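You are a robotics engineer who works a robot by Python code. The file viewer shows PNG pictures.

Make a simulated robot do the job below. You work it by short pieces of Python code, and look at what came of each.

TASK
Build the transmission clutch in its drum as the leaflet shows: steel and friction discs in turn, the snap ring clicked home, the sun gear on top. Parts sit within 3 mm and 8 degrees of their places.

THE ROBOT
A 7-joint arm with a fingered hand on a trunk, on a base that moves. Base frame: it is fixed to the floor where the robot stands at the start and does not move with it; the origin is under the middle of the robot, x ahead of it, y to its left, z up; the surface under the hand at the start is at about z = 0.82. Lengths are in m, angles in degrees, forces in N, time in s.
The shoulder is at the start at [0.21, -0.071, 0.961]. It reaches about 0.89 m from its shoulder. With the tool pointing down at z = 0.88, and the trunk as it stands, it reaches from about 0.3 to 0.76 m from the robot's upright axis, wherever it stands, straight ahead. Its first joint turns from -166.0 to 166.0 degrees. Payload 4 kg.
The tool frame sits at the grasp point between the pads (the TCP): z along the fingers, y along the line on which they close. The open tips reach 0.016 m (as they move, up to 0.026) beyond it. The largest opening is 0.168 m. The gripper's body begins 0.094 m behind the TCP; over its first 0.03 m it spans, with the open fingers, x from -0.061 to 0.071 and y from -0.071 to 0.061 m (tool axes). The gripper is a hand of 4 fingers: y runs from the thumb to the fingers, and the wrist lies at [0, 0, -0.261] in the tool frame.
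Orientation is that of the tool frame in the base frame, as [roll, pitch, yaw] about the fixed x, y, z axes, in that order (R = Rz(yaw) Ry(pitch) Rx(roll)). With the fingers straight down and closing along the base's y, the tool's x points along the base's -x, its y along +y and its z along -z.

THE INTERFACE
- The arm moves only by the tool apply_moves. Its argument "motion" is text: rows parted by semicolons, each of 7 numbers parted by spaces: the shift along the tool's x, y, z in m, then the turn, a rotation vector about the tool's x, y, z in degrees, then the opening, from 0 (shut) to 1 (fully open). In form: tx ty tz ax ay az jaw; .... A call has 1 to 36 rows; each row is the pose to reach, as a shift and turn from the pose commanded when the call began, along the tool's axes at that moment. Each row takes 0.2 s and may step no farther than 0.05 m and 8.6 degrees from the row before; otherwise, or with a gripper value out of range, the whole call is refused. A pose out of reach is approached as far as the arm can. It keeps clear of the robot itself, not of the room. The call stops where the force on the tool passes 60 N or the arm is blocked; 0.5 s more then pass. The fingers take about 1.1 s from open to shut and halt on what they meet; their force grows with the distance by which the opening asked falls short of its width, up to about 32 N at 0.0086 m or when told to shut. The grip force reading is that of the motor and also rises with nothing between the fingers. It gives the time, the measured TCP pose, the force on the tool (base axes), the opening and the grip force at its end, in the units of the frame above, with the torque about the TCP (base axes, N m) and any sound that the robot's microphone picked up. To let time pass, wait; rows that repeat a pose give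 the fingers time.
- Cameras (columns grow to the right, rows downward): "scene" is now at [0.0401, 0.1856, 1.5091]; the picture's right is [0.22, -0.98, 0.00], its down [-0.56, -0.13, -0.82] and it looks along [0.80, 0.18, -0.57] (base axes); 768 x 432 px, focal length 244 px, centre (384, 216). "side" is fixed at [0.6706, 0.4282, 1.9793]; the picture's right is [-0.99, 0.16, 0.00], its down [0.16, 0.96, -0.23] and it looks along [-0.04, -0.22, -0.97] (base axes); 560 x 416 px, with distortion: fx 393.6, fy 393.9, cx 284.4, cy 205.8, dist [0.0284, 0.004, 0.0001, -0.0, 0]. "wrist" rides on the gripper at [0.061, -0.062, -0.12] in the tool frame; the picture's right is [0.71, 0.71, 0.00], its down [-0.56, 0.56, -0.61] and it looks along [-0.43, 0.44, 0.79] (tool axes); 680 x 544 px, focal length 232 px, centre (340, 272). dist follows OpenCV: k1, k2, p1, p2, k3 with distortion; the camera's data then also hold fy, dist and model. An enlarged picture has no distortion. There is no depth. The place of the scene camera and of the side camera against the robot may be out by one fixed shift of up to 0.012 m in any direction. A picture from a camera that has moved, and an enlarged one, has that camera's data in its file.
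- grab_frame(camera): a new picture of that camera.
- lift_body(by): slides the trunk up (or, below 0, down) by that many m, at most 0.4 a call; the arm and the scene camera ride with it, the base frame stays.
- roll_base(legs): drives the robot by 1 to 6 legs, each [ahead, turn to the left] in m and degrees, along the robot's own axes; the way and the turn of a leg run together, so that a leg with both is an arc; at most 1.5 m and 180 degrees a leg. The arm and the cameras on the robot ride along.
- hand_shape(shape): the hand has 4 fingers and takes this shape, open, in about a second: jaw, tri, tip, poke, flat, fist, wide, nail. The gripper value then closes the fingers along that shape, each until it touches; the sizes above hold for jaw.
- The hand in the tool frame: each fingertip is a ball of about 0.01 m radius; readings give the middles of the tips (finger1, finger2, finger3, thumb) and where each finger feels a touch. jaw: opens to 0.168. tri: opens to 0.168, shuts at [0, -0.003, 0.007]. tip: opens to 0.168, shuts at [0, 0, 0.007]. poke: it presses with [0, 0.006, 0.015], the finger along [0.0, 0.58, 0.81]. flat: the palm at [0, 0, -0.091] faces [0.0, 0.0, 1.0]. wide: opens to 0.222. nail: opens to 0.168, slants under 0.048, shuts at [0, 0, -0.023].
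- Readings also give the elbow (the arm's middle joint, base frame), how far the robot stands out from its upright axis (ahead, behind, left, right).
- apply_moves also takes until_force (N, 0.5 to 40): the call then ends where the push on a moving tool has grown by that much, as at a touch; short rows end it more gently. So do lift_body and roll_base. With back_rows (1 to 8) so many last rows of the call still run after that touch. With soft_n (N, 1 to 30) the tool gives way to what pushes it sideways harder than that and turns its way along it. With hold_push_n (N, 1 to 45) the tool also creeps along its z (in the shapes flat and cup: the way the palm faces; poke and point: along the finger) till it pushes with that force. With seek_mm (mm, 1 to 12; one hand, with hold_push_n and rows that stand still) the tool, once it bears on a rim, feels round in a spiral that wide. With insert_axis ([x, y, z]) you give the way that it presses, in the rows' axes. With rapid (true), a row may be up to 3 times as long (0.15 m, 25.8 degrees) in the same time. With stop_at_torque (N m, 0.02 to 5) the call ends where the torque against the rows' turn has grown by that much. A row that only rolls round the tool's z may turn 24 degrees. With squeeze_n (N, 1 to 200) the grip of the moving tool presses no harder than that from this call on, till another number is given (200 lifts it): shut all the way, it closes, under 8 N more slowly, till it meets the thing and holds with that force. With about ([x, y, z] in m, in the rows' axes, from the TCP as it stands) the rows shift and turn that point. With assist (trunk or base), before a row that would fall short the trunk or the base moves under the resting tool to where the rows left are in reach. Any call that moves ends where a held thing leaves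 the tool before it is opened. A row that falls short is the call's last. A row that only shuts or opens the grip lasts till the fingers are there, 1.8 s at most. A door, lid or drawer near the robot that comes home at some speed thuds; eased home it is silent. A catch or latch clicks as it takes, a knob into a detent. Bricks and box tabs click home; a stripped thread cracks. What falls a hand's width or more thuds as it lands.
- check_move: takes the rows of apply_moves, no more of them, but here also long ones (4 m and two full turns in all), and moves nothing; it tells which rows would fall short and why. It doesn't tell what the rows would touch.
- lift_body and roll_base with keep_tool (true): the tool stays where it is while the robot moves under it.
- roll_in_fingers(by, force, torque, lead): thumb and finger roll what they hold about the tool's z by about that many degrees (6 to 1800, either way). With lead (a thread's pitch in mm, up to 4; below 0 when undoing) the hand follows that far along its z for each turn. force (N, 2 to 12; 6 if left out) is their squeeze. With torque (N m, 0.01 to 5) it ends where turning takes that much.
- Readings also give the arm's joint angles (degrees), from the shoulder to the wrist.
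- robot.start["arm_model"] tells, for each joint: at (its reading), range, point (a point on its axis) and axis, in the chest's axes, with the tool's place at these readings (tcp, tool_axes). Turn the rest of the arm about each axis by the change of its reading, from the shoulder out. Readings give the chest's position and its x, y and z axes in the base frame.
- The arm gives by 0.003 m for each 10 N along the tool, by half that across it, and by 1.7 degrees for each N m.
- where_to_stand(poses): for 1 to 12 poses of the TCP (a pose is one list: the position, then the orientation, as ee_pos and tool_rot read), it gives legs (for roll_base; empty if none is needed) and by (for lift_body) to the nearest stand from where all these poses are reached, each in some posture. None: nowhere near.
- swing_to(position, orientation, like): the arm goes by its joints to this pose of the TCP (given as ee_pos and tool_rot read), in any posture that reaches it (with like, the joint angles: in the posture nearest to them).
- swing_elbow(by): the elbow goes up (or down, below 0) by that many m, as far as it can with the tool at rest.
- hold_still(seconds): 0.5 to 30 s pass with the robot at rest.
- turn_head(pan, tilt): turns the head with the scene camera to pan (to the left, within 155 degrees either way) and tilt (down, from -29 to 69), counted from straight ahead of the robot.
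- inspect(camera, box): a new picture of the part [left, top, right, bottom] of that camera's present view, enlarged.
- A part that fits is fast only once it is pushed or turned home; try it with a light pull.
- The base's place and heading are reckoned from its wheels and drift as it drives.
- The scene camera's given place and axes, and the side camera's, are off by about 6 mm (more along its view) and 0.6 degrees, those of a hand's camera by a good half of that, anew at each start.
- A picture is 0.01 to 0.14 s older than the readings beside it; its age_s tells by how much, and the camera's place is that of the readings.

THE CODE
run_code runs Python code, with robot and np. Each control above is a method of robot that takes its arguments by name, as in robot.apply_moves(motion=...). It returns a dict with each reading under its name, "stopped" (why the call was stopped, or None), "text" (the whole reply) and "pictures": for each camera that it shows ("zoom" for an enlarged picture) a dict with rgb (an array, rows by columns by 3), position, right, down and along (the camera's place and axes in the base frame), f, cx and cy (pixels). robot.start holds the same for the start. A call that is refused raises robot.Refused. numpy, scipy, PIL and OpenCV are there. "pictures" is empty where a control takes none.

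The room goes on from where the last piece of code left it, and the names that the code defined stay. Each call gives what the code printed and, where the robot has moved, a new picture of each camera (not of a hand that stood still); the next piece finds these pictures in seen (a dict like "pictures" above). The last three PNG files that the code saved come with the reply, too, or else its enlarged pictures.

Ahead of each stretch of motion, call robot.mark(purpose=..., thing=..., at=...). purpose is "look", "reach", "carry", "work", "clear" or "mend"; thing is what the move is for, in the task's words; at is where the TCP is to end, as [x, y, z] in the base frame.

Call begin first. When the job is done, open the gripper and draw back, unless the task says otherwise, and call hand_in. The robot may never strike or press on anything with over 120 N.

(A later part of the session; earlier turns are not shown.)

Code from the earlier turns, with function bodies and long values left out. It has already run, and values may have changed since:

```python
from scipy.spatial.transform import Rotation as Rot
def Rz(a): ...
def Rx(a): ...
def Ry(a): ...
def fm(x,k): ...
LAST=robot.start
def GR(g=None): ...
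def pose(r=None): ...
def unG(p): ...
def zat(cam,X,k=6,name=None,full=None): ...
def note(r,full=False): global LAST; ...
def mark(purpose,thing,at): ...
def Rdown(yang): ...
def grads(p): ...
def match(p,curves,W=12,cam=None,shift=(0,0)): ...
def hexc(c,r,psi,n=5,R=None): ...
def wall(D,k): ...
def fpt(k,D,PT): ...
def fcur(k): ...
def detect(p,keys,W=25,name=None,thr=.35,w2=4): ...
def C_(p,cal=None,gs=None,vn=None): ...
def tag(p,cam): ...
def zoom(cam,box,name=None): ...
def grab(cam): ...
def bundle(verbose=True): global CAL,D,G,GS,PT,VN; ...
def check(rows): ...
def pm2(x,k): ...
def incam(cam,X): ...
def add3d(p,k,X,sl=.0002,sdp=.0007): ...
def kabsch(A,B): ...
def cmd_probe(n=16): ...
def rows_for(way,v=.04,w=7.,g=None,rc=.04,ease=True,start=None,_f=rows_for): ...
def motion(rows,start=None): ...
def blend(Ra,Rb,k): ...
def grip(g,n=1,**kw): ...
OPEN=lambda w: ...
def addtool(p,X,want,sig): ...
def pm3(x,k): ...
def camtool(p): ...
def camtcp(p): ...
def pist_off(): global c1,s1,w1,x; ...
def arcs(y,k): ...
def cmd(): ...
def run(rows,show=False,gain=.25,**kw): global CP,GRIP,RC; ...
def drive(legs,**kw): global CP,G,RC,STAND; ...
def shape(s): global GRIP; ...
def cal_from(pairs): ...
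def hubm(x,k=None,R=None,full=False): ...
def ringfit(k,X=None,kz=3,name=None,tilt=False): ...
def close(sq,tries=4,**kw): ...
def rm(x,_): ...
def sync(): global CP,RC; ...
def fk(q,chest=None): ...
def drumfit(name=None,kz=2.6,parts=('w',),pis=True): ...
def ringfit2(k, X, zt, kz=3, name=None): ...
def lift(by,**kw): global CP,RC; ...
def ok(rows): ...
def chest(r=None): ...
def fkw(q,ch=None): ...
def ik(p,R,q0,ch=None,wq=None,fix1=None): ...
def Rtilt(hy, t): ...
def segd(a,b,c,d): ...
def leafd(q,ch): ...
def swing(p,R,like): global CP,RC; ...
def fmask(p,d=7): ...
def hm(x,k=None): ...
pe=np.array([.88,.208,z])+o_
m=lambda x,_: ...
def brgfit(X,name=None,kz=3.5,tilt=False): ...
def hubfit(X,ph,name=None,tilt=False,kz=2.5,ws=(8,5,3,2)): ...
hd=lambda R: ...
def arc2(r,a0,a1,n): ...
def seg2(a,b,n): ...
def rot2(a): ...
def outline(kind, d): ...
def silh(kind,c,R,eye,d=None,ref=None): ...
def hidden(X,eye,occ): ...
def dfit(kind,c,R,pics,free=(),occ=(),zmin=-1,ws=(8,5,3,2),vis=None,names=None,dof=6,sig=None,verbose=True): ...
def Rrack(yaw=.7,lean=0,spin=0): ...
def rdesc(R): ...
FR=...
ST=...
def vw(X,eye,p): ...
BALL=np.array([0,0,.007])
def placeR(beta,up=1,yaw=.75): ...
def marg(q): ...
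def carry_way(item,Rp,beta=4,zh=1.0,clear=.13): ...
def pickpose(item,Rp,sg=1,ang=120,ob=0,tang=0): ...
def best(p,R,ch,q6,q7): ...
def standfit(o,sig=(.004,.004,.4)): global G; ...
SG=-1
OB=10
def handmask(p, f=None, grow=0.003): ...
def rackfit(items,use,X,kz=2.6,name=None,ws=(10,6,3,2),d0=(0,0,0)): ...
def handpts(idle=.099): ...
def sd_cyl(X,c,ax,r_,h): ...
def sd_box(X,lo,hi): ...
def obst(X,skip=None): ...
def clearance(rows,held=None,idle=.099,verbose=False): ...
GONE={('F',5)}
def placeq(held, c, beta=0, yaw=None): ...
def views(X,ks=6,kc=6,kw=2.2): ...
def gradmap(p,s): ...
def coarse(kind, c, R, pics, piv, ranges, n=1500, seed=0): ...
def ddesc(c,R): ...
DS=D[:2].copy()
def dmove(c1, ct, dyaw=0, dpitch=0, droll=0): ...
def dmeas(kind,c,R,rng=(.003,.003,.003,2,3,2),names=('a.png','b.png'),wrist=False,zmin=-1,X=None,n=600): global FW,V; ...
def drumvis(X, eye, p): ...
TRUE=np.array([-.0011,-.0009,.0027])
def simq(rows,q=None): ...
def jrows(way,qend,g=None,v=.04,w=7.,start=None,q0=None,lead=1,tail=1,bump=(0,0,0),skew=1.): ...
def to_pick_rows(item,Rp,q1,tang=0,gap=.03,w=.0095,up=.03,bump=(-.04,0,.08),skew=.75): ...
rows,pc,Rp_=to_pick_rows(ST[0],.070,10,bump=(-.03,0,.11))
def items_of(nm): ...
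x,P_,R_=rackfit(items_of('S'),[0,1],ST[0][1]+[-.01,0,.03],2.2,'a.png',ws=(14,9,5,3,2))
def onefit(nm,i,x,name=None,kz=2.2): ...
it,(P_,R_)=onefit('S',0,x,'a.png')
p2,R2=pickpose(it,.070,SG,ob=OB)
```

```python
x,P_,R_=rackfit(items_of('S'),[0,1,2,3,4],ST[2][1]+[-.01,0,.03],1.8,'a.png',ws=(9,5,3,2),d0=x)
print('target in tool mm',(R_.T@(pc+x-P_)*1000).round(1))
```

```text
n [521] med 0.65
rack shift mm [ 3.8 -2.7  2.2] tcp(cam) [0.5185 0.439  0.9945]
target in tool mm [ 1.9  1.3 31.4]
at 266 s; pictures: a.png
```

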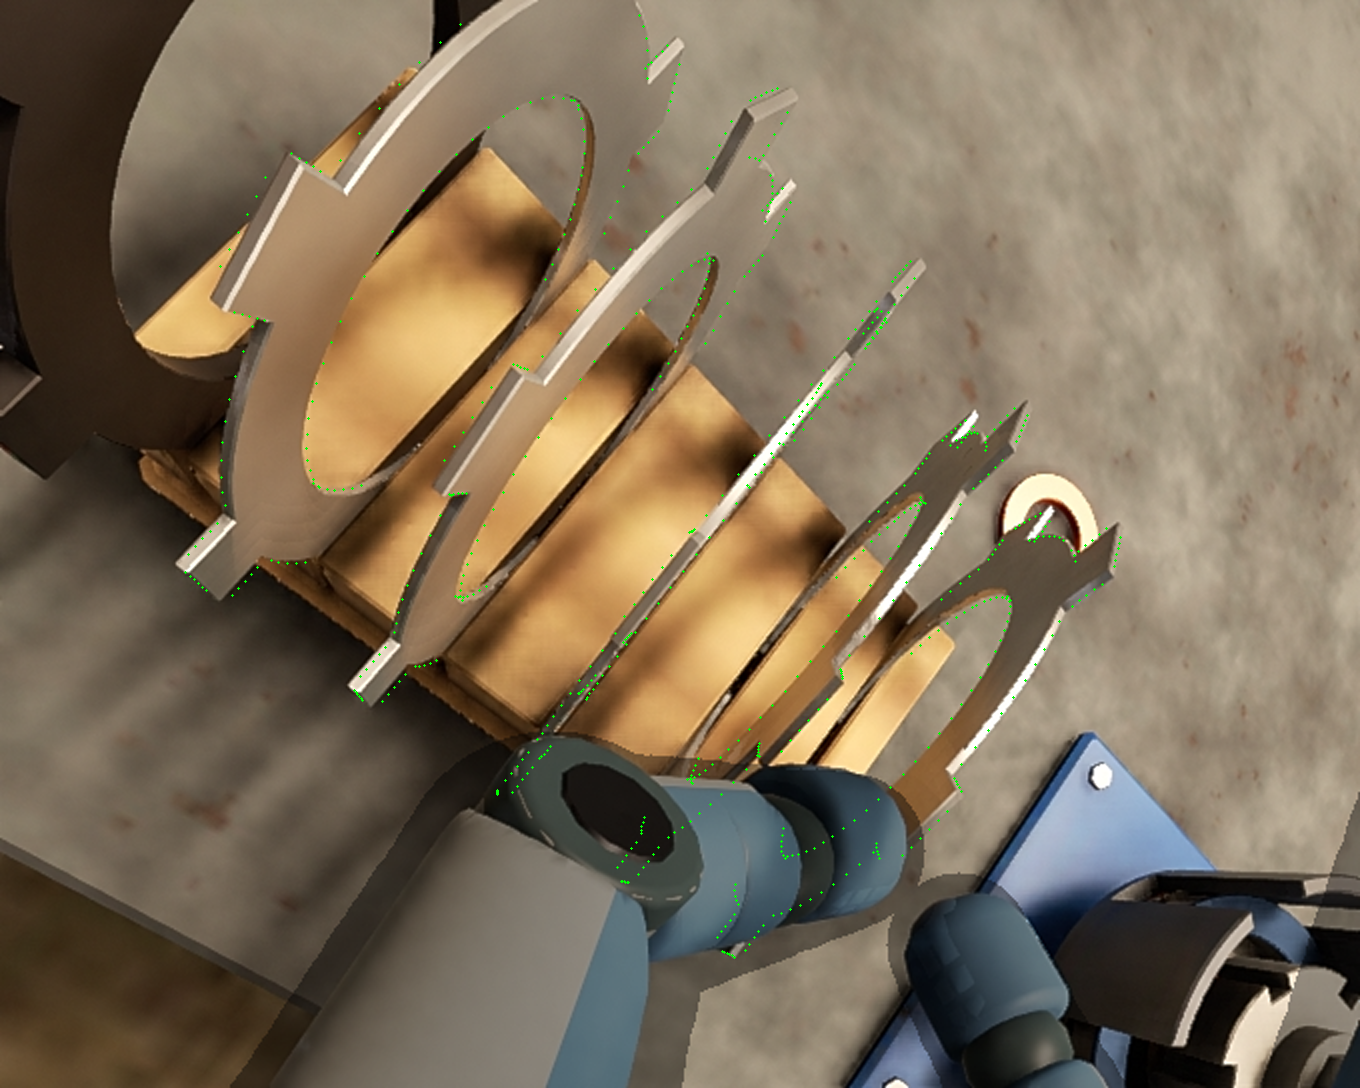

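```python
def slide_in(d,w=.009):
    sync();p0,R0=cmd();d=np.array(d,float);a=p0+R0@np.r_[d[:2],d[2]*.35];b=p0+R0@d
    rows=rows_for([(a,R0),(b,R0)],v=.008,g=OPEN(w),rc=.002);return run(rows,until_force=2.5,show=True)
r=slide_in([.0016,.0016,.0298])
x,P_,R_=rackfit(items_of('S'),[0,1,2,3,4],ST[2][1]+[-.01,0,.03],1.8,'a.png',ws=(9,5,3,2),d0=x)
print('target in tool mm',(R_.T@(pc+x-P_)*1000).round(1))
```

```text
t 267.8 p [0.5384 0.4393 0.9716] rot [-179.9, -40.0, 1.7] F [-1.1, 0.0, -0.3] M [-0.03, 0.02, 0.02] w 0.0091 g 0.0 stop None
    joints allow a turn about the tool's z of: [70.0, -270.0]
    err mm [-0.3  1.2 -1.2] deg [ 0.06 -0.04 -0.01] q [-1.5, -7.8, 23.1, 96.3, 15.0, 22.0, 101.4] chest z 1.0523
    tips [[0.1238, 0.0006, -0.0115], [0.0004, 0.0139, 0.0063], [-0.1241, 0.0004, -0.0125], [0.0003, -0.0143, 0.0069]]
n [439] med 0.63
rack shift mm [ 3.5 -1.2  2. ] tcp(cam) [0.5383 0.4399 0.9718]
target in tool mm [1.  0.4 1.1]
at 268 s; pictures: scene, wrist, side, a.png
```

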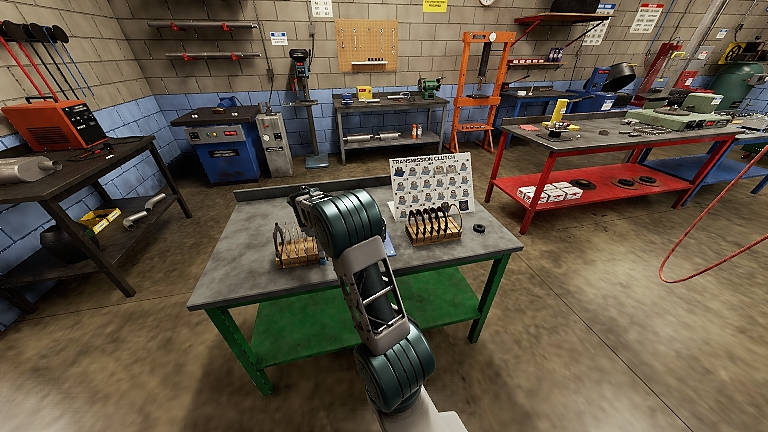

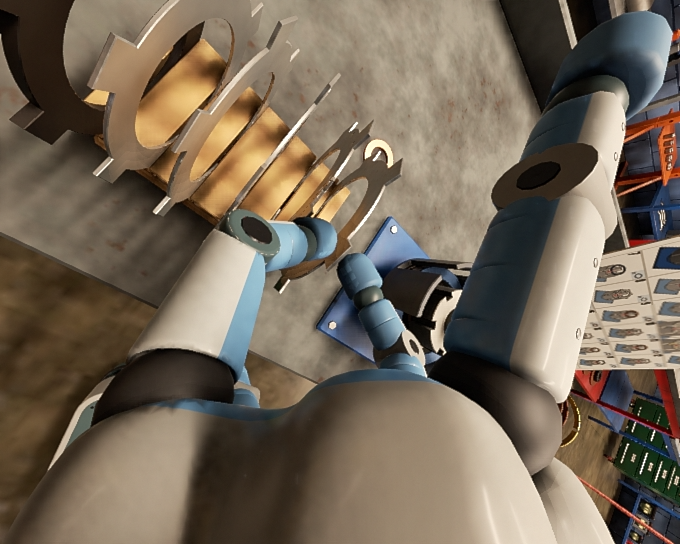

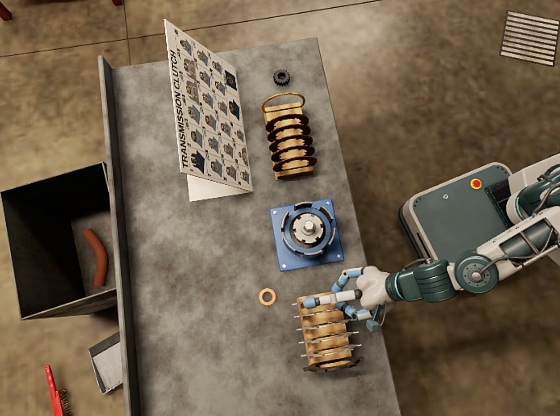

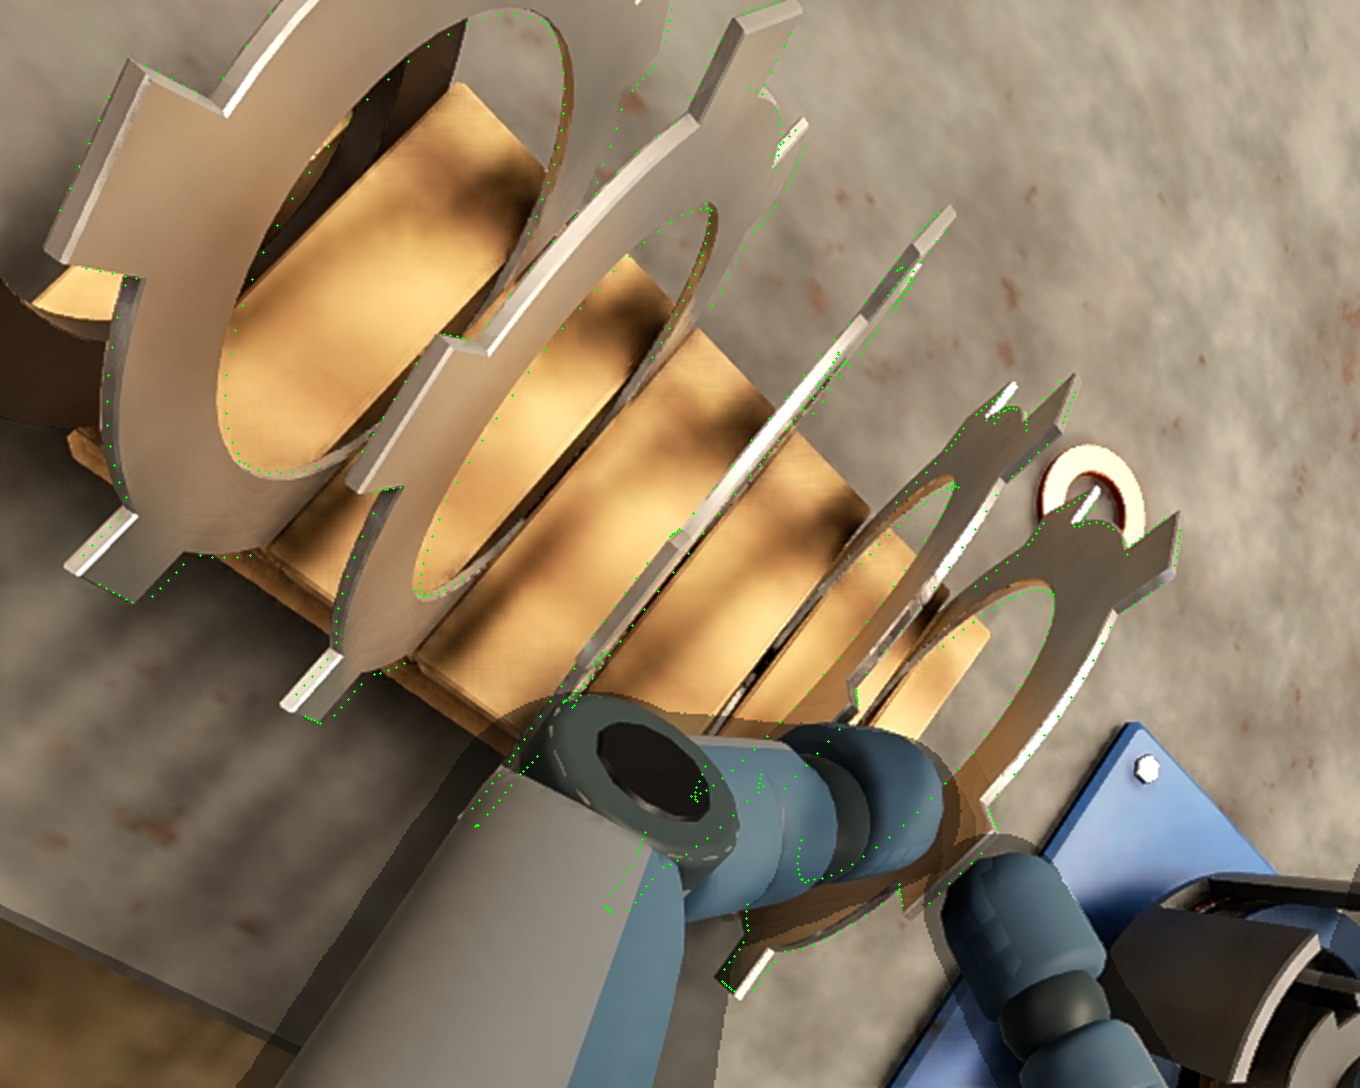

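```python
r=close(30)
mark('carry','steel disc 1',[DS[0]-.07,DS[1],.99])
sync();p0,R0=cmd();r=run(rows_for([(p0+[0,0,.02],R0),(p0+[0,0,.055],R0)],v=.015,g=0.),show=True)
HELD=['steel',Rp_.T@(ST[0][1]-pc)+[.001,0,.001],Rp_.T@ST[0][2]];GONE.add(('S',0))
def inhand(name='a.png',kz=1.8,rng=(.002,.002,.002,3,3,3)):
    f=grab('wrist');P_,R_=camtcp(f);kind,c,R=HELD;c=P_+R_@c;R=R_@R;w=handmask(zat('wrist',c,kz,full=f),f)
    c,R,_=dfit(kind,c,R,[w],ws=(8,5,3,2),sig=[.002]*3+[.004]*3,names=[name]);h=[kind,R_.T@(c-P_),R_.T@R]
    print('in hand',(h[1]*1000).round(1),'turn',np.degrees(Rot.from_matrix(h[2]@HELD[2].T).as_rotvec()).round(1));return h
h=inhand()
```

```text
t 269.2 p [0.5385 0.4394 0.9713] rot [-179.9, -40.0, 1.8] F [-0.2, -0.1, -0.2] M [0.0, -0.01, -0.02] w 0.0009 g 30.0 stop None
    mean force: [0.1, 0.01, -0.15]
    touch: [-, [-0.0001, 0.0028, 0.005], -, [-0.0002, -0.0014, 0.0048]]
    joints allow a turn about the tool's z of: [70.0, -270.0]
    err mm [-0.1  1.  -1.2] deg [ 0.04 -0.03  0.09] q [-1.5, -7.8, 23.1, 96.3, 15.0, 22.0, 101.4] chest z 1.0523
    tips [[0.1124, 0.0003, -0.0031], [-0.0004, 0.0085, 0.0065], [-0.1116, 0.0003, -0.0032], [0.0002, -0.0067, 0.0045]]
t 270.8 p [0.5377 0.4392 1.027 ] rot [-179.9, -39.9, 1.9] F [0.2, 0.8, -0.9] M [0.0, 0.04, -0.01] w 0.0006 g 29.9 stop None
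    touch: [-, [0.0001, 0.0025, 0.0055], -, [-0.0003, -0.0006, 0.0051]]
    joints allow a turn about the tool's z of: [70.0, -270.0]
    err mm [-0.8 -0.5  0.6] deg [0.07 0.08 0.06] q [-2.1, -7.2, 19.4, 90.1, 16.2, 31.6, 98.3] chest z 1.0523
    tips [[0.0974, 0.0001, 0.0046], [-0.0004, 0.0085, 0.0065], [-0.0977, 0.0005, 0.0047], [-0.0002, -0.006, 0.0045]]
n [112] med 0.26
in hand [-15.9  -1.1  76.8] turn [ 1.2 -4.1  0.5]
at 271 s; pictures: scene, wrist, side, a.png
```

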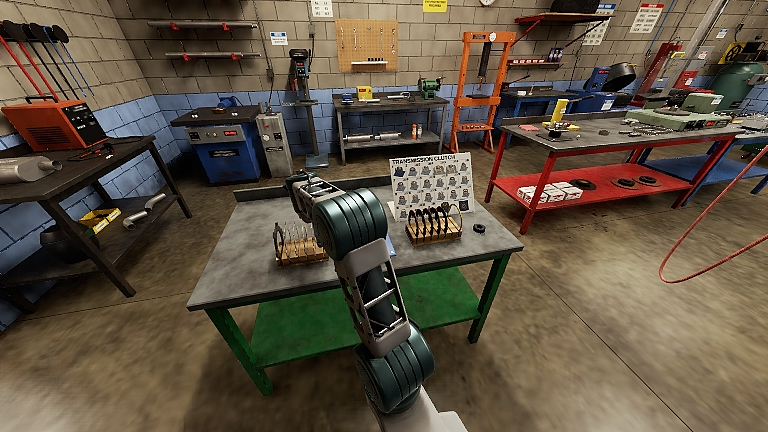

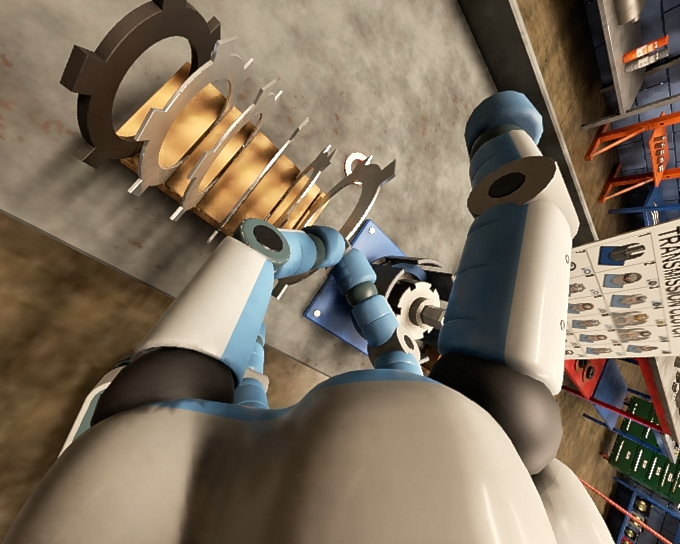

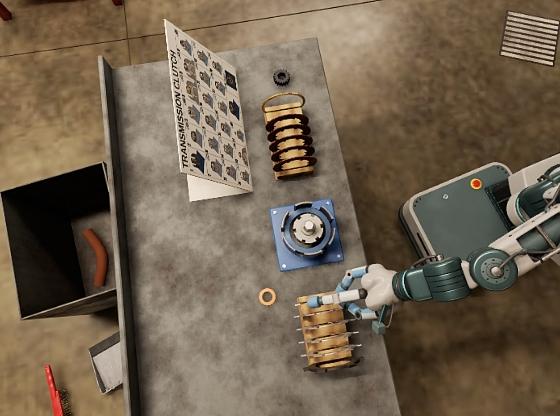

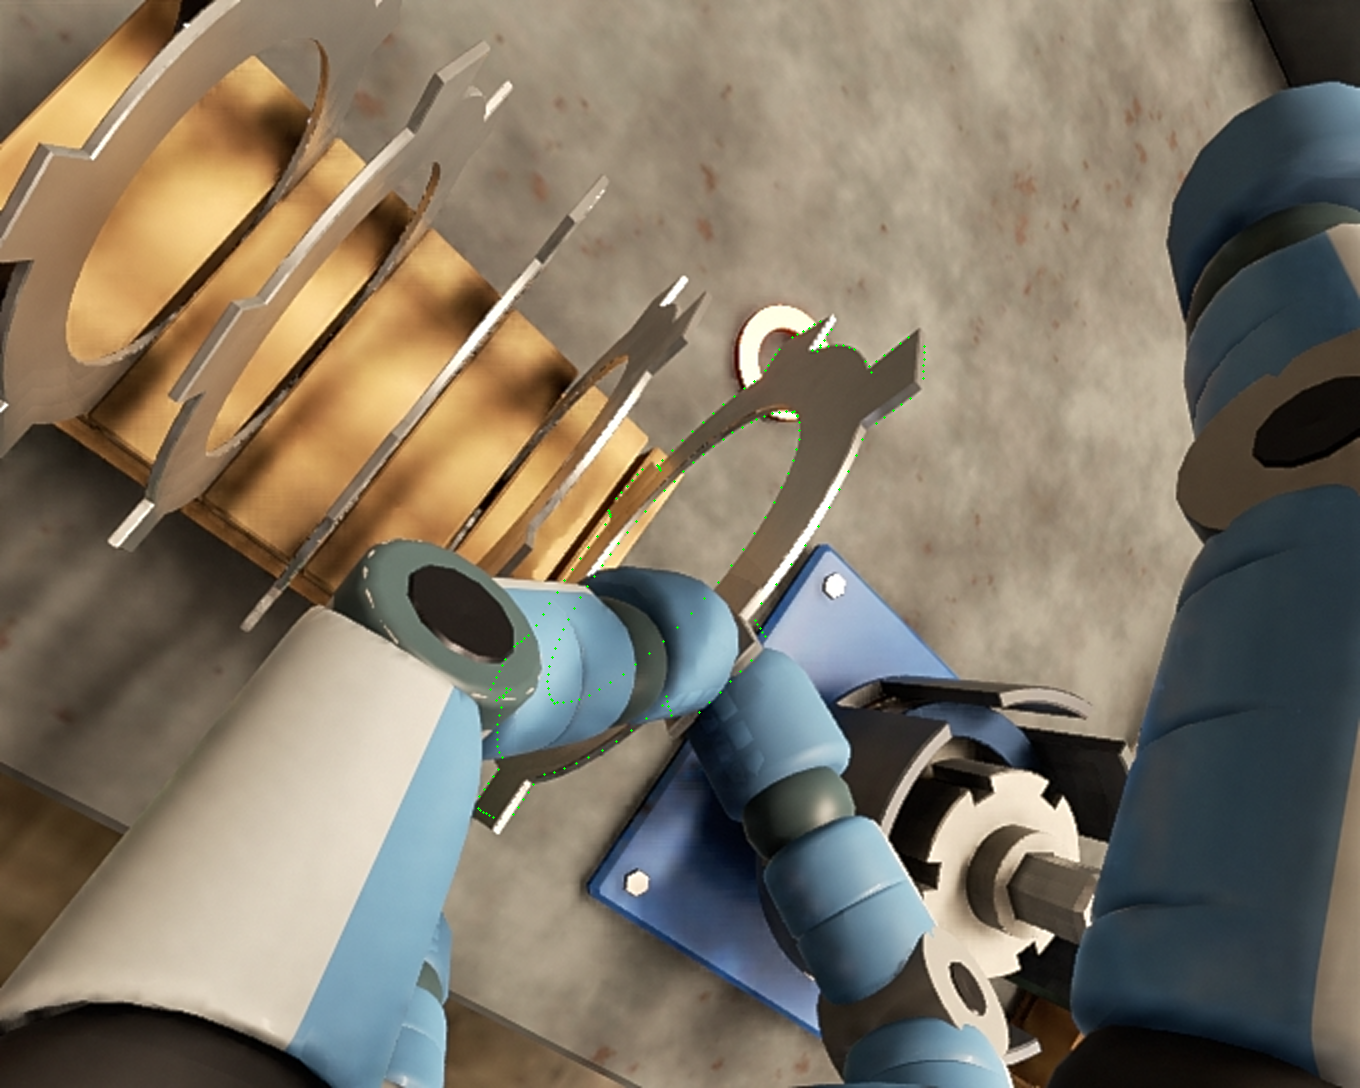

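```python
def sagged(H,deg):
    Q=Rot.from_rotvec(np.radians([deg,0,0])).as_matrix();return [H[0],BALL+Q@(H[1]-BALL),Q@H[2]]
print(HELD[1],sagged(HELD,12)[1])
def carry_rows(H,z=1.0,q1=62,up=.03,bump=(-.03,0,.06),skew=1.,beta=0,back=0.):
    ph,Rh=placeq(H,[DS[0]-TRUE[0]-back,DS[1]-TRUE[1],z],beta=beta);p0,R0=cmd()
    way=[(p0+[0,0,up],R0),(ph+[0,0,.025],Rh),(ph,Rh)]
    return jrows(way,[q1,-55,50,110,-25,-70,-25],g=0.,bump=bump,skew=skew,v=.035,w=6.),ph,Rh
for q1 in (45,62):
    rows,ph,Rh=carry_rows(HELD,z=1.005,q1=q1)
    print(len(rows),ph);clearance(rows,HELD);clearance(rows,sagged(HELD,14));Q=simq(rows);print(ok(rows))
print(np.array([r[0] for r in rows]).round(3))
```

```text
[-0.0112 -0.      0.0769] [-0.0112 -0.0145  0.0754]
23 [0.502  0.2493 1.005 ]
S153/S131 S160/S133 S165/S136 S171/S139 S173/S143 S176/S146 drum68/S150 drum60/drum52 drum54/drum47 drum50/drum43 drum49/drum42 drum50/drum41 shaft44/drum42 shaft37/drum45 shaft31/drum48 shaft29/shaft52 shaft30/shaft45 shaft36/shaft44 shaft48/shaft45 drum55/shaft50 drum51/shaft57 drum41/shaft49 drum33/shaft42
S153/S1-1 S160/S1-1 S165/S12 S171/S16 S173/S19 S176/S112 drum68/S116 drum60/S119 drum54/S122 drum50/S126 drum49/S128 drum50/S131 shaft44/S134 shaft37/drum34 shaft31/drum33 shaft29/drum34 shaft30/drum38 shaft36/shaft33 shaft48/shaft30 drum55/shaft32 drum51/shaft38 drum41/shaft32 drum33/drum30
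sim end [ 51. -40.  30. 132. -24. -71. -23.] err 0.0000 min margin 13 max step 8.0
True
21 [0.502  0.2493 1.005 ]
S153/S131 S162/S139 S172/S153 S187/drum63 drum74/drum45 drum63/drum31 drum58/drum26 shaft57/drum28 shaft45/drum34 shaft38/drum42 shaft36/shaft40 shaft38/shaft41 shaft42/shaft44 shaft49/shaft47 shaft57/shaft51 shaft66/shaft55 drum60/shaft56 drum53/shaft57 drum50/shaft60 drum41/shaft49 drum33/shaft42
S153/S1-1 S162/S15 S172/S118 S187/S133 drum74/S149 drum63/drum47 drum58/drum32 shaft57/drum25 shaft45/drum24 shaft38/drum27 shaft36/drum32 shaft38/shaft31 shaft42/shaft31 shaft49/shaft34 shaft57/shaft37 shaft66/shaft40 drum60/shaft41 drum53/shaft42 drum50/shaft41 drum41/shaft32 drum33/drum30
sim end [ 52. -46.  30. 132. -12. -71. -12.] err 0.0000 min margin 13 max step 8.0
True
[[0.538 0.439 1.045]
 [0.544 0.431 1.06 ]
 [0.55  0.42  1.064]
 [0.556 0.408 1.069]
 [0.56  0.396 1.073]
 [0.563 0.385 1.077]
 [0.565 0.373 1.08 ]
 [0.566 0.362 1.082]
 [0.565 0.351 1.083]
 [0.564 0.34  1.083]
 [0.562 0.33  1.081]
 [0.559 0.319 1.079]
 [0.555 0.309 1.075]
 [0.55  0.299 1.069]
 [0.544 0.289 1.063]
 [0.536 0.28  1.056]
 [0.528 0.27  1.048]
 [0.517 0.261 1.041]
 [0.506 0.252 1.033]
 [0.502 0.249 1.015]
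 [0.502 0.249 1.005]]
at 271 s; pictures: scene, wrist, side
```

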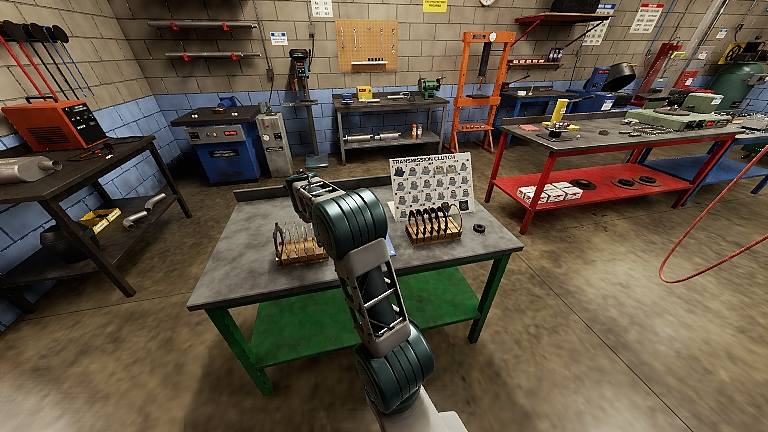

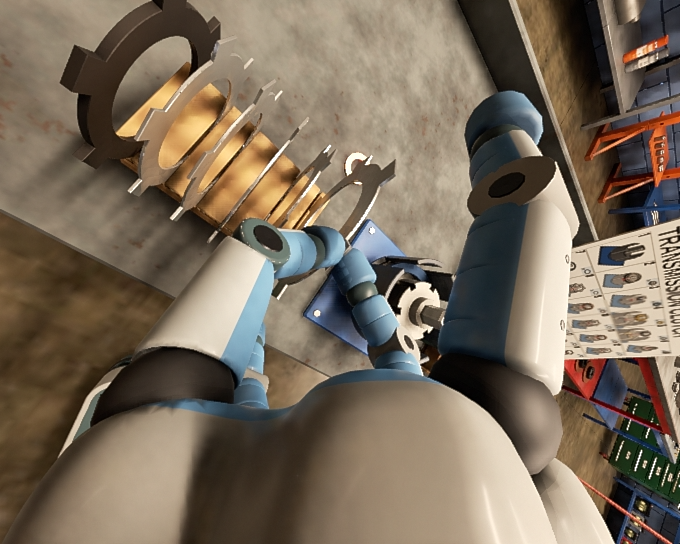

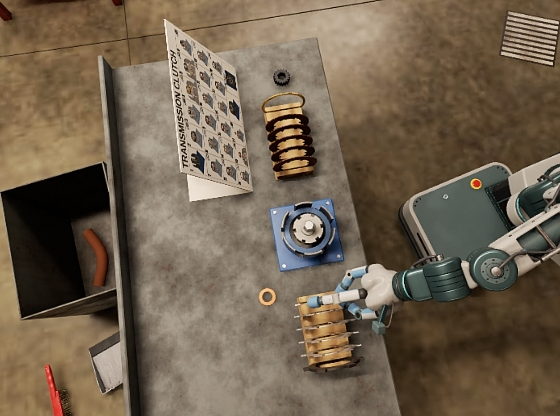

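```python
rows,ph,Rh=carry_rows(HELD,z=1.0,q1=62);mark('carry','steel disc 1',ph)
r=run(rows,show=True)
def guess(H,sag):
    f=grab('wrist');P_,R_=camtcp(f);k,c,R=sagged(H,sag);return P_+R_@c+TRUE,R_@R
c,R=guess(HELD,12);c1,R1=dmeas('steel',c,R,[.008,.008,.005,5,8,5],X=c)
```

```text
t 275.5 p [0.502  0.2477 1.0005] rot [89.9, 0.0, 101.5] F [0.4, -0.5, -0.6] M [0.01, 0.14, -0.03] w 0.0006 g 30.2 stop None
    touch: [-, [-0.0004, 0.0023, 0.0044], -, [0.0007, -0.0011, 0.0061]]
    joints allow a turn about the tool's z of: [250.0, -190.0]
    err mm [ 0.  -1.6  0.5] deg [ 0.02 -0.1  -0.11] q [52.4, -44.7, 30.7, 131.4, -15.4, -71.6, -14.8] chest z 1.0523
    tips [[0.0974, 0.0001, 0.0046], [-0.0004, 0.0085, 0.0065], [-0.097, 0.0001, 0.0054], [-0.0002, -0.006, 0.0045]]
n [208, 172] med 0.46
steel centre-drum mm [-3.  -4.9] z 0.9865 pitch(far down) 14.7 roll(left down) 0.2 spin -2.2
   lower ball [0.506  0.2469 0.9986] off slot middle mm -3.5 in-hand centre [-12.8 -18.1  72.8]
at 276 s; pictures: scene, wrist, side, a.png, b.png
```

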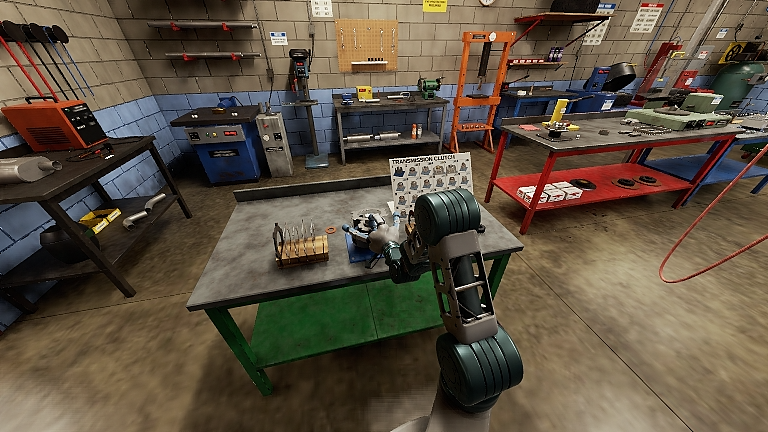

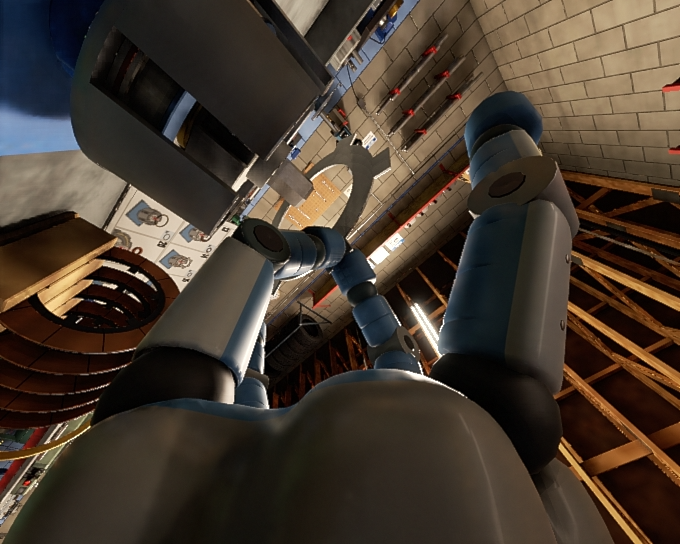

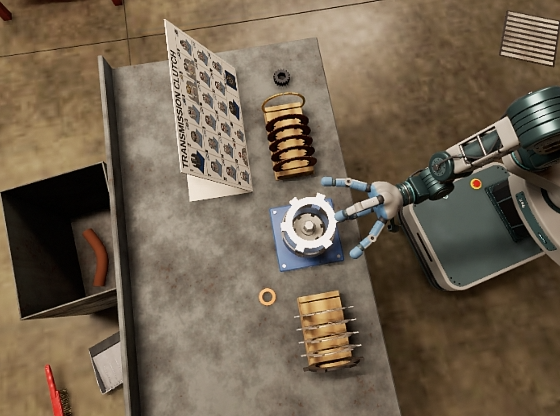

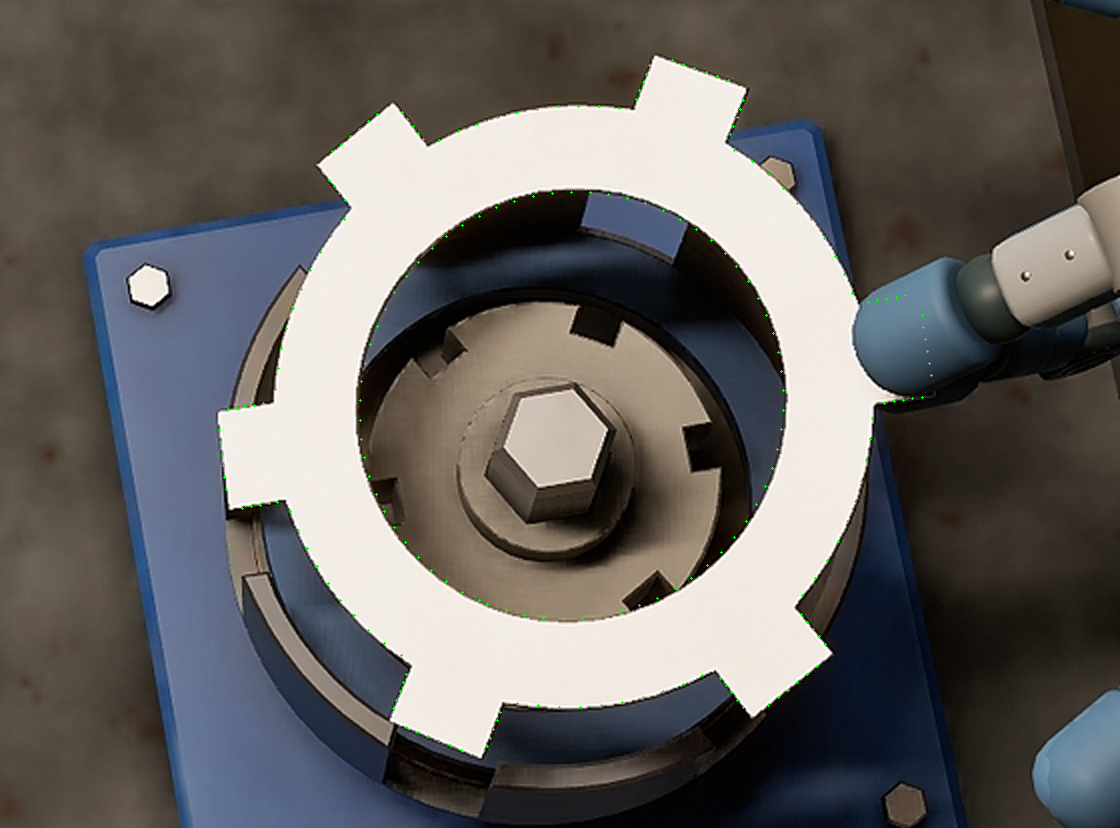

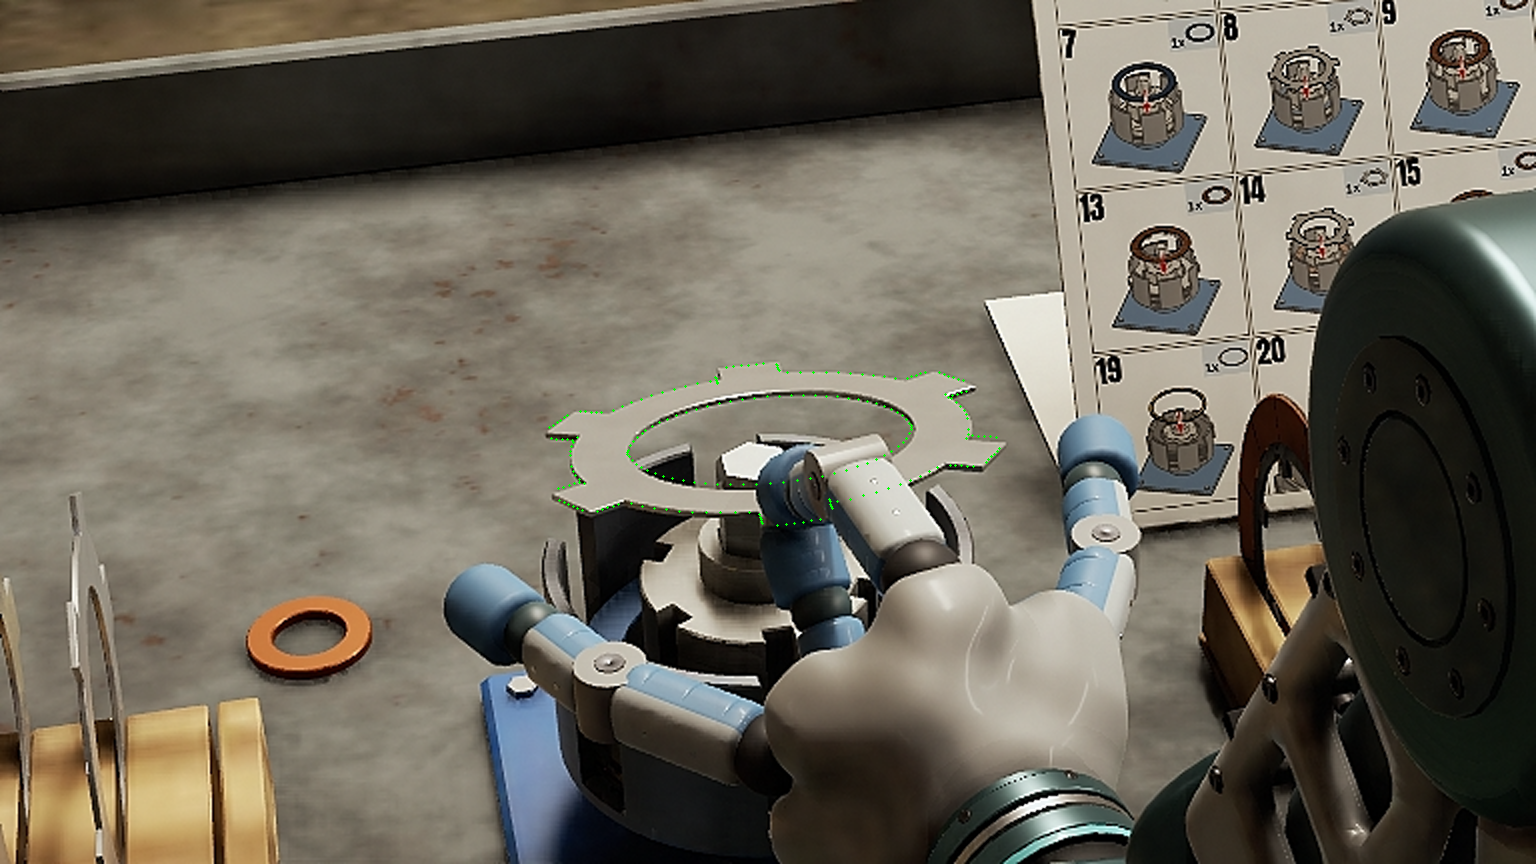

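```python
def dstate(c,R):
    n=R[:,2]*np.sign(R[2,2]);e=R[:,0];return np.degrees(np.arcsin(n[0])),np.degrees(np.arcsin(n[1])),(np.degrees(np.arctan2(e[1],e[0]))-.75+30)%60-30
def dplan(c1,R1,z,pitch=10,spin=0,dx=.0005,dy=0,roll=0):
    sync();pt,rl,sp=dstate(c1,R1);ct=np.array([DS[0]+dx,DS[1]+dy,z]);Q=Rz(spin-sp)@Ry(pitch-pt)@Rx(rl-roll)
    p0,R0=cmd();return ct+Q@(p0-c1),Q@R0,ct,Q@R1
pt_,Rt_,ct,Rd=dplan(c1,R1,.958,pitch=10,spin=-.6)
rows=rows_for([(pt_+[0,0,.008],Rt_),(pt_,Rt_)],v=.012,w=2.5,g=0.,rc=.004);print(len(rows));clearance(rows[-1:]);simq(rows)
pe=pt_+[0,0,-.047];clearance([(pe,Rt_,0)]);simq([(pe,Rt_,0)]);HP,rad=handpts();print({k:round(float((v-rad).min()),3) for k,v in obst(pe+HP@Rt_.T).items()})
if ok(rows):
    r=run(rows,until_force=3)
    c1,R1=dmeas('steel',ct,Rd,[.003,.003,.003,2,3,2],X=ct)
```

```text
5
drum0/1000
sim end [ 66. -61.  46. 119. -16. -79. -16.] err 0.0000 min margin 18 max step 6.0
drum-16/1000
Traceback (most recent call last):
  File "code153", line 8, in <module>
    pe=pt_+[0,0,-.047];clearance([(pe,Rt_,0)]);simq([(pe,Rt_,0)]);HP,rad=handpts();print({k:round(float((v-rad).min()),3) for k,v in obst(pe+HP@Rt_.T).items()})
                                               ~~~~^^^^^^^^^^^^^^
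  File "code138", line 5, in simq
    Q=np.array(Q);print('sim end',Q[-1].round(),'err %.4f'%E,'min margin',round(min(marg(q) for q in Q)),'max step',abs(np.diff(Q,axis=0)).max().round());return Q
                                                                                                                    ~~~~~~~~~~~~~~~~~~~~~~~~~~^^
ValueError: zero-size array to reduction operation maximum which has no identity
at 276 s; pictures: none, as the robot has not moved
```

```python
simq([(pt_,Rt_,0),(pe,Rt_,0)]);HP,rad=handpts();print({k:round(float((v-rad).min()),3) for k,v in obst(pe+HP@Rt_.T).items() if k in('table','rackF','rackS','F0','S1')})
if ok(rows):
    r=run(rows,until_force=3)
    c1,R1=dmeas('steel',ct,Rd,[.003,.003,.003,2,3,2],X=ct)
```

```text
sim end [ 69. -66.  56. 112. -12. -83. -13.] err 0.0000 min margin 28 max step 10.0
{'table': 0.013, 'rackF': 0.083, 'rackS': 0.083, 'F0': 0.086, 'S1': 0.113}
t 277.5 p [0.5065 0.2533 0.965 ] rot [85.3, 0.8, 103.1] F [0.7, -0.3, -1.5] M [0.02, 0.12, 0.0] w 0.0006 g 30.0 stop None
    touch: [-, [0.0001, 0.0025, 0.0039], -, [0.0004, -0.0015, 0.0065]]
    joints allow a turn about the tool's z of: [250.0, -250.0]
    err mm [ 1.6  3.1 -1.6] deg [-0.07 -0.02  0.11] q [65.7, -61.6, 46.2, 118.3, -15.8, -79.0, -16.0] chest z 1.0523
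n [209, 175] med 0.44
steel centre-drum mm [2.  3.9] z 0.9575 pitch(far down) 10.5 roll(left down) 0.4 spin -0.3
   lower ball [0.5097 0.2536 0.9635] off slot middle mm 2.4 in-hand centre [-13.1 -17.9  73.4]
at 277 s; pictures: scene, wrist, side, a.png, b.png
```

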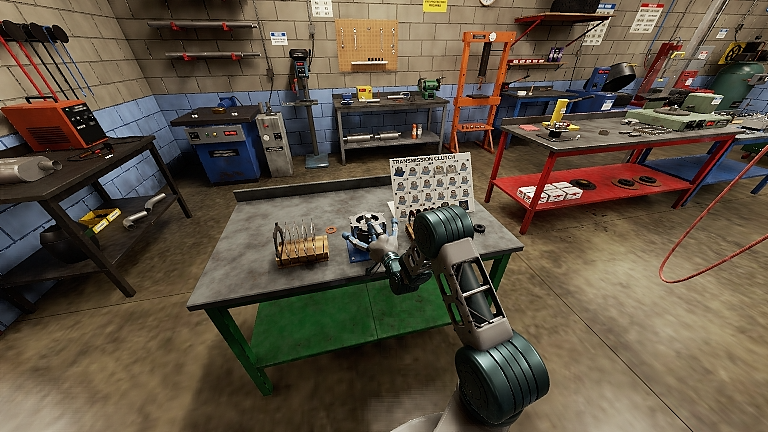

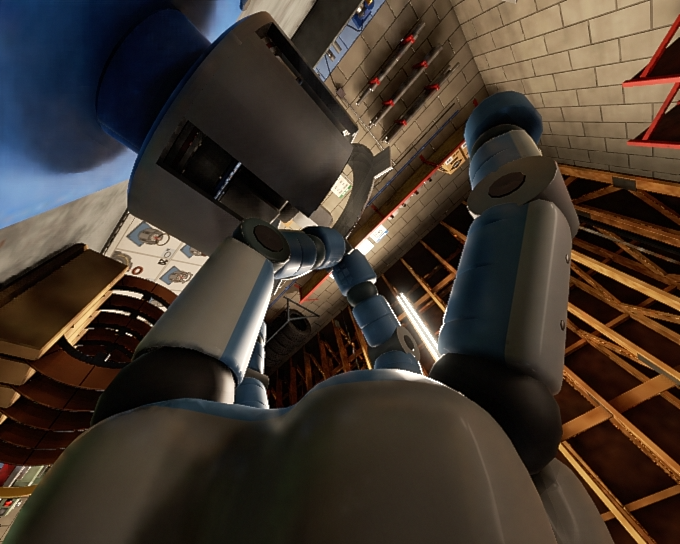

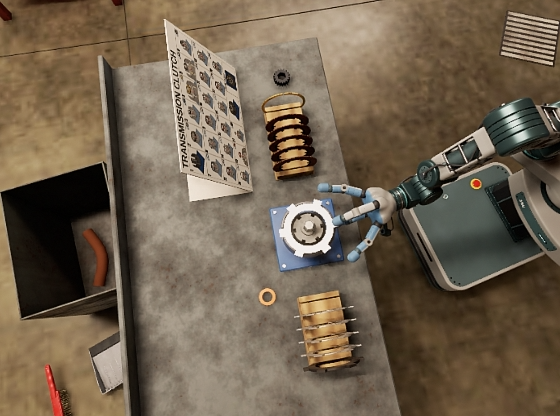

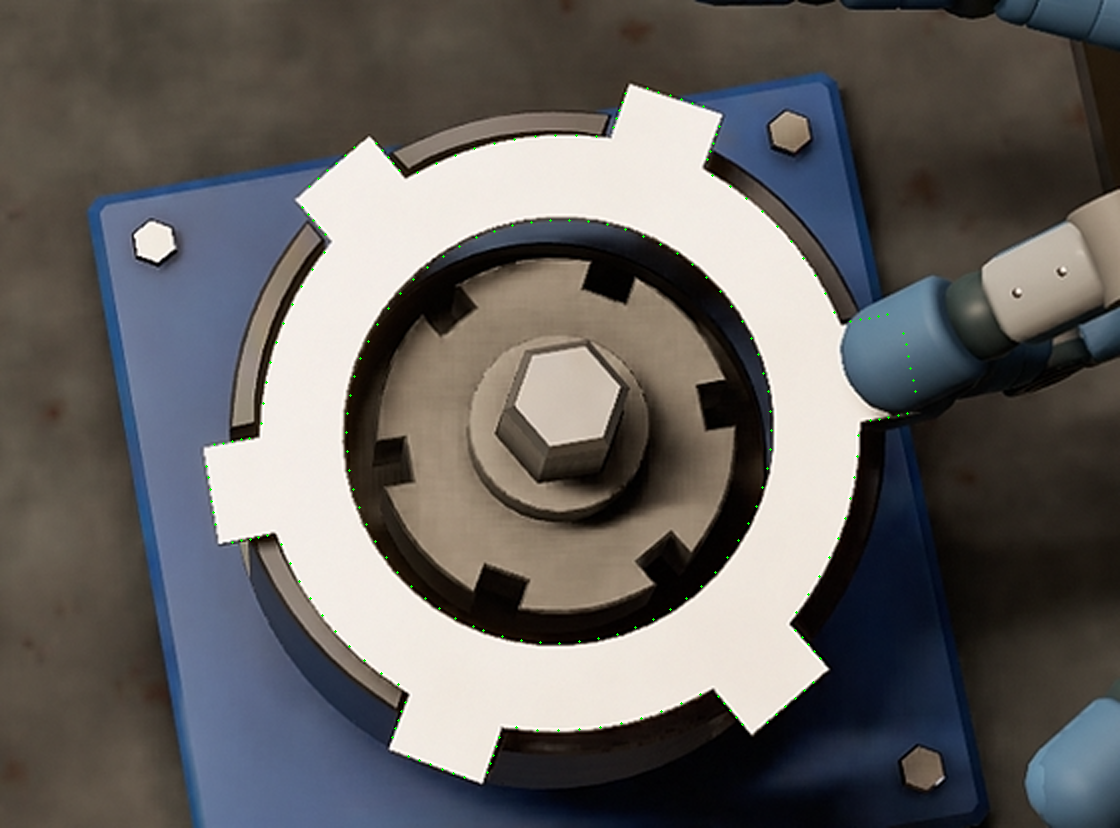

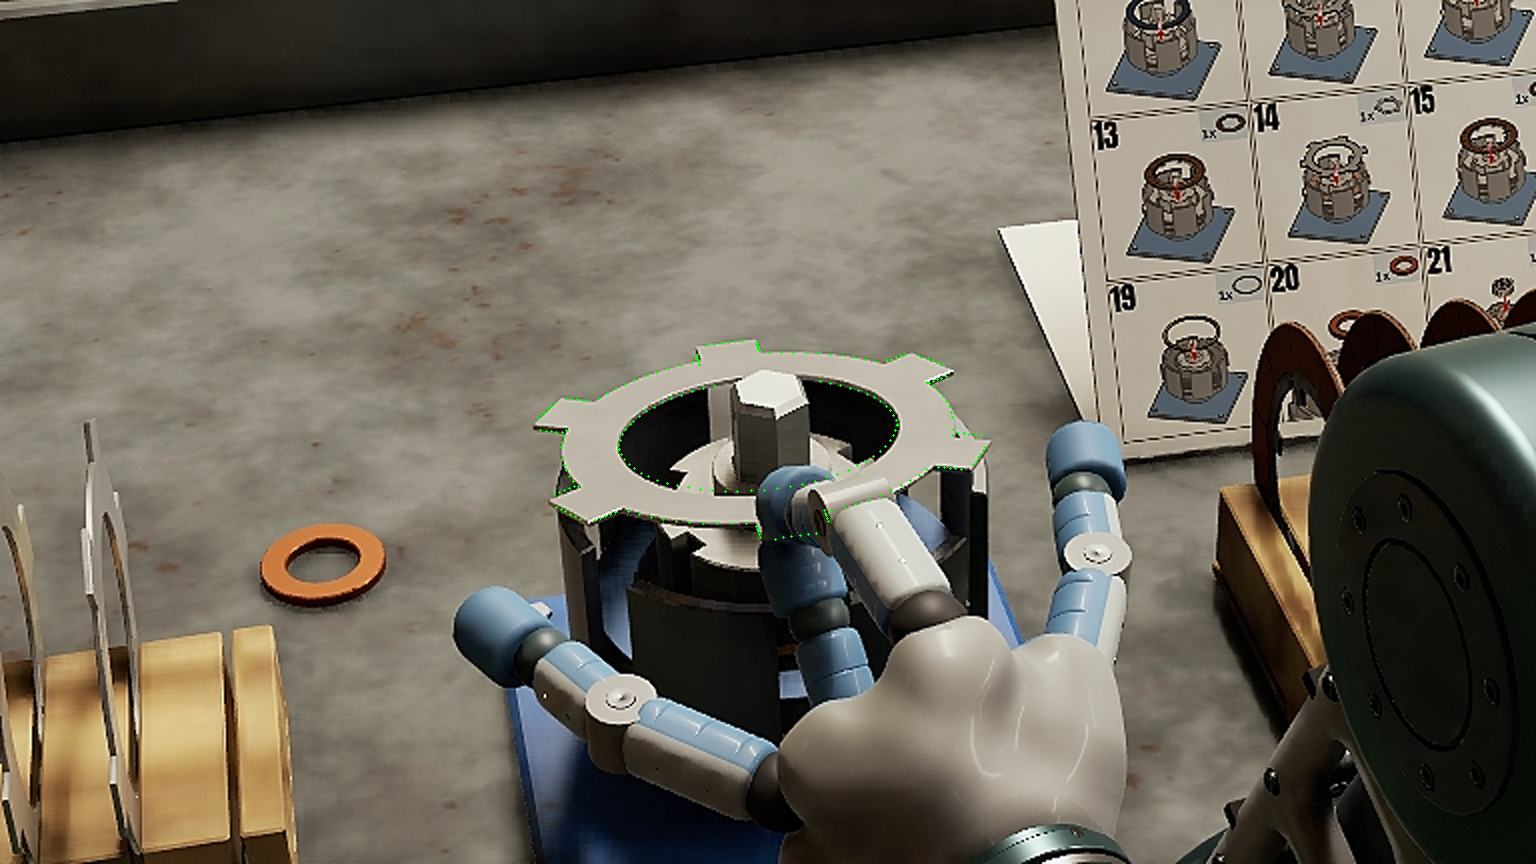

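```python
def dplan(c1,R1,z,pitch=None,spin=0,dx=.0005,dy=0,roll=0):
    pt,rl,sp=dstate(c1,R1);ct=np.array([DS[0]+dx,DS[1]+dy,z]);pitch=pt if pitch is None else pitch;Q=Rz(spin-sp)@Ry(pitch-pt)@Rx(rl-roll)
    p0,R0=cmd();e=pose()[0]-p0;return ct+Q@(p0+e-c1)-e,Q@R0,ct,Q@R1
pt_,Rt_,ct,Rd=dplan(c1,R1,.955,spin=-.6,dy=.0003)
print((pt_-cmd()[0])*1000)
r=run([(pt_+[0,0,.001],Rt_,0.),(pt_,Rt_,0.)],until_force=3)
c1,R1=dmeas('steel',ct,Rd,[.003,.003,.003,2,3,2],X=ct,names=('a.png',))
```

```text
[-1.5093 -3.2105 -2.5357]
t 278.1 p [0.5028 0.2499 0.9636] rot [85.4, 0.7, 102.6] F [0.3, 0.1, -1.5] M [0.01, 0.15, 0.03] w 0.0006 g 29.7 stop None
    touch: [-, [-0.0001, 0.0013, 0.0041], -, [0.0004, -0.0014, 0.0055]]
    joints allow a turn about the tool's z of: [250.0, -250.0]
    err mm [-1.1  2.1 -0.1] deg [-0.33  0.11 -0.08] q [65.0, -60.6, 46.0, 119.7, -15.8, -80.0, -16.0] chest z 1.0523
n [209, 159] med 0.47
steel centre-drum mm [-1.4 -1. ] z 0.9545 pitch(far down) 9.9 roll(left down) 0.1 spin -1.3
   lower ball [0.5077 0.2491 0.9612] off slot middle mm -1.6 in-hand centre [-12.6 -18.3  72.1]
at 278 s; pictures: scene, wrist, side, a.png
```

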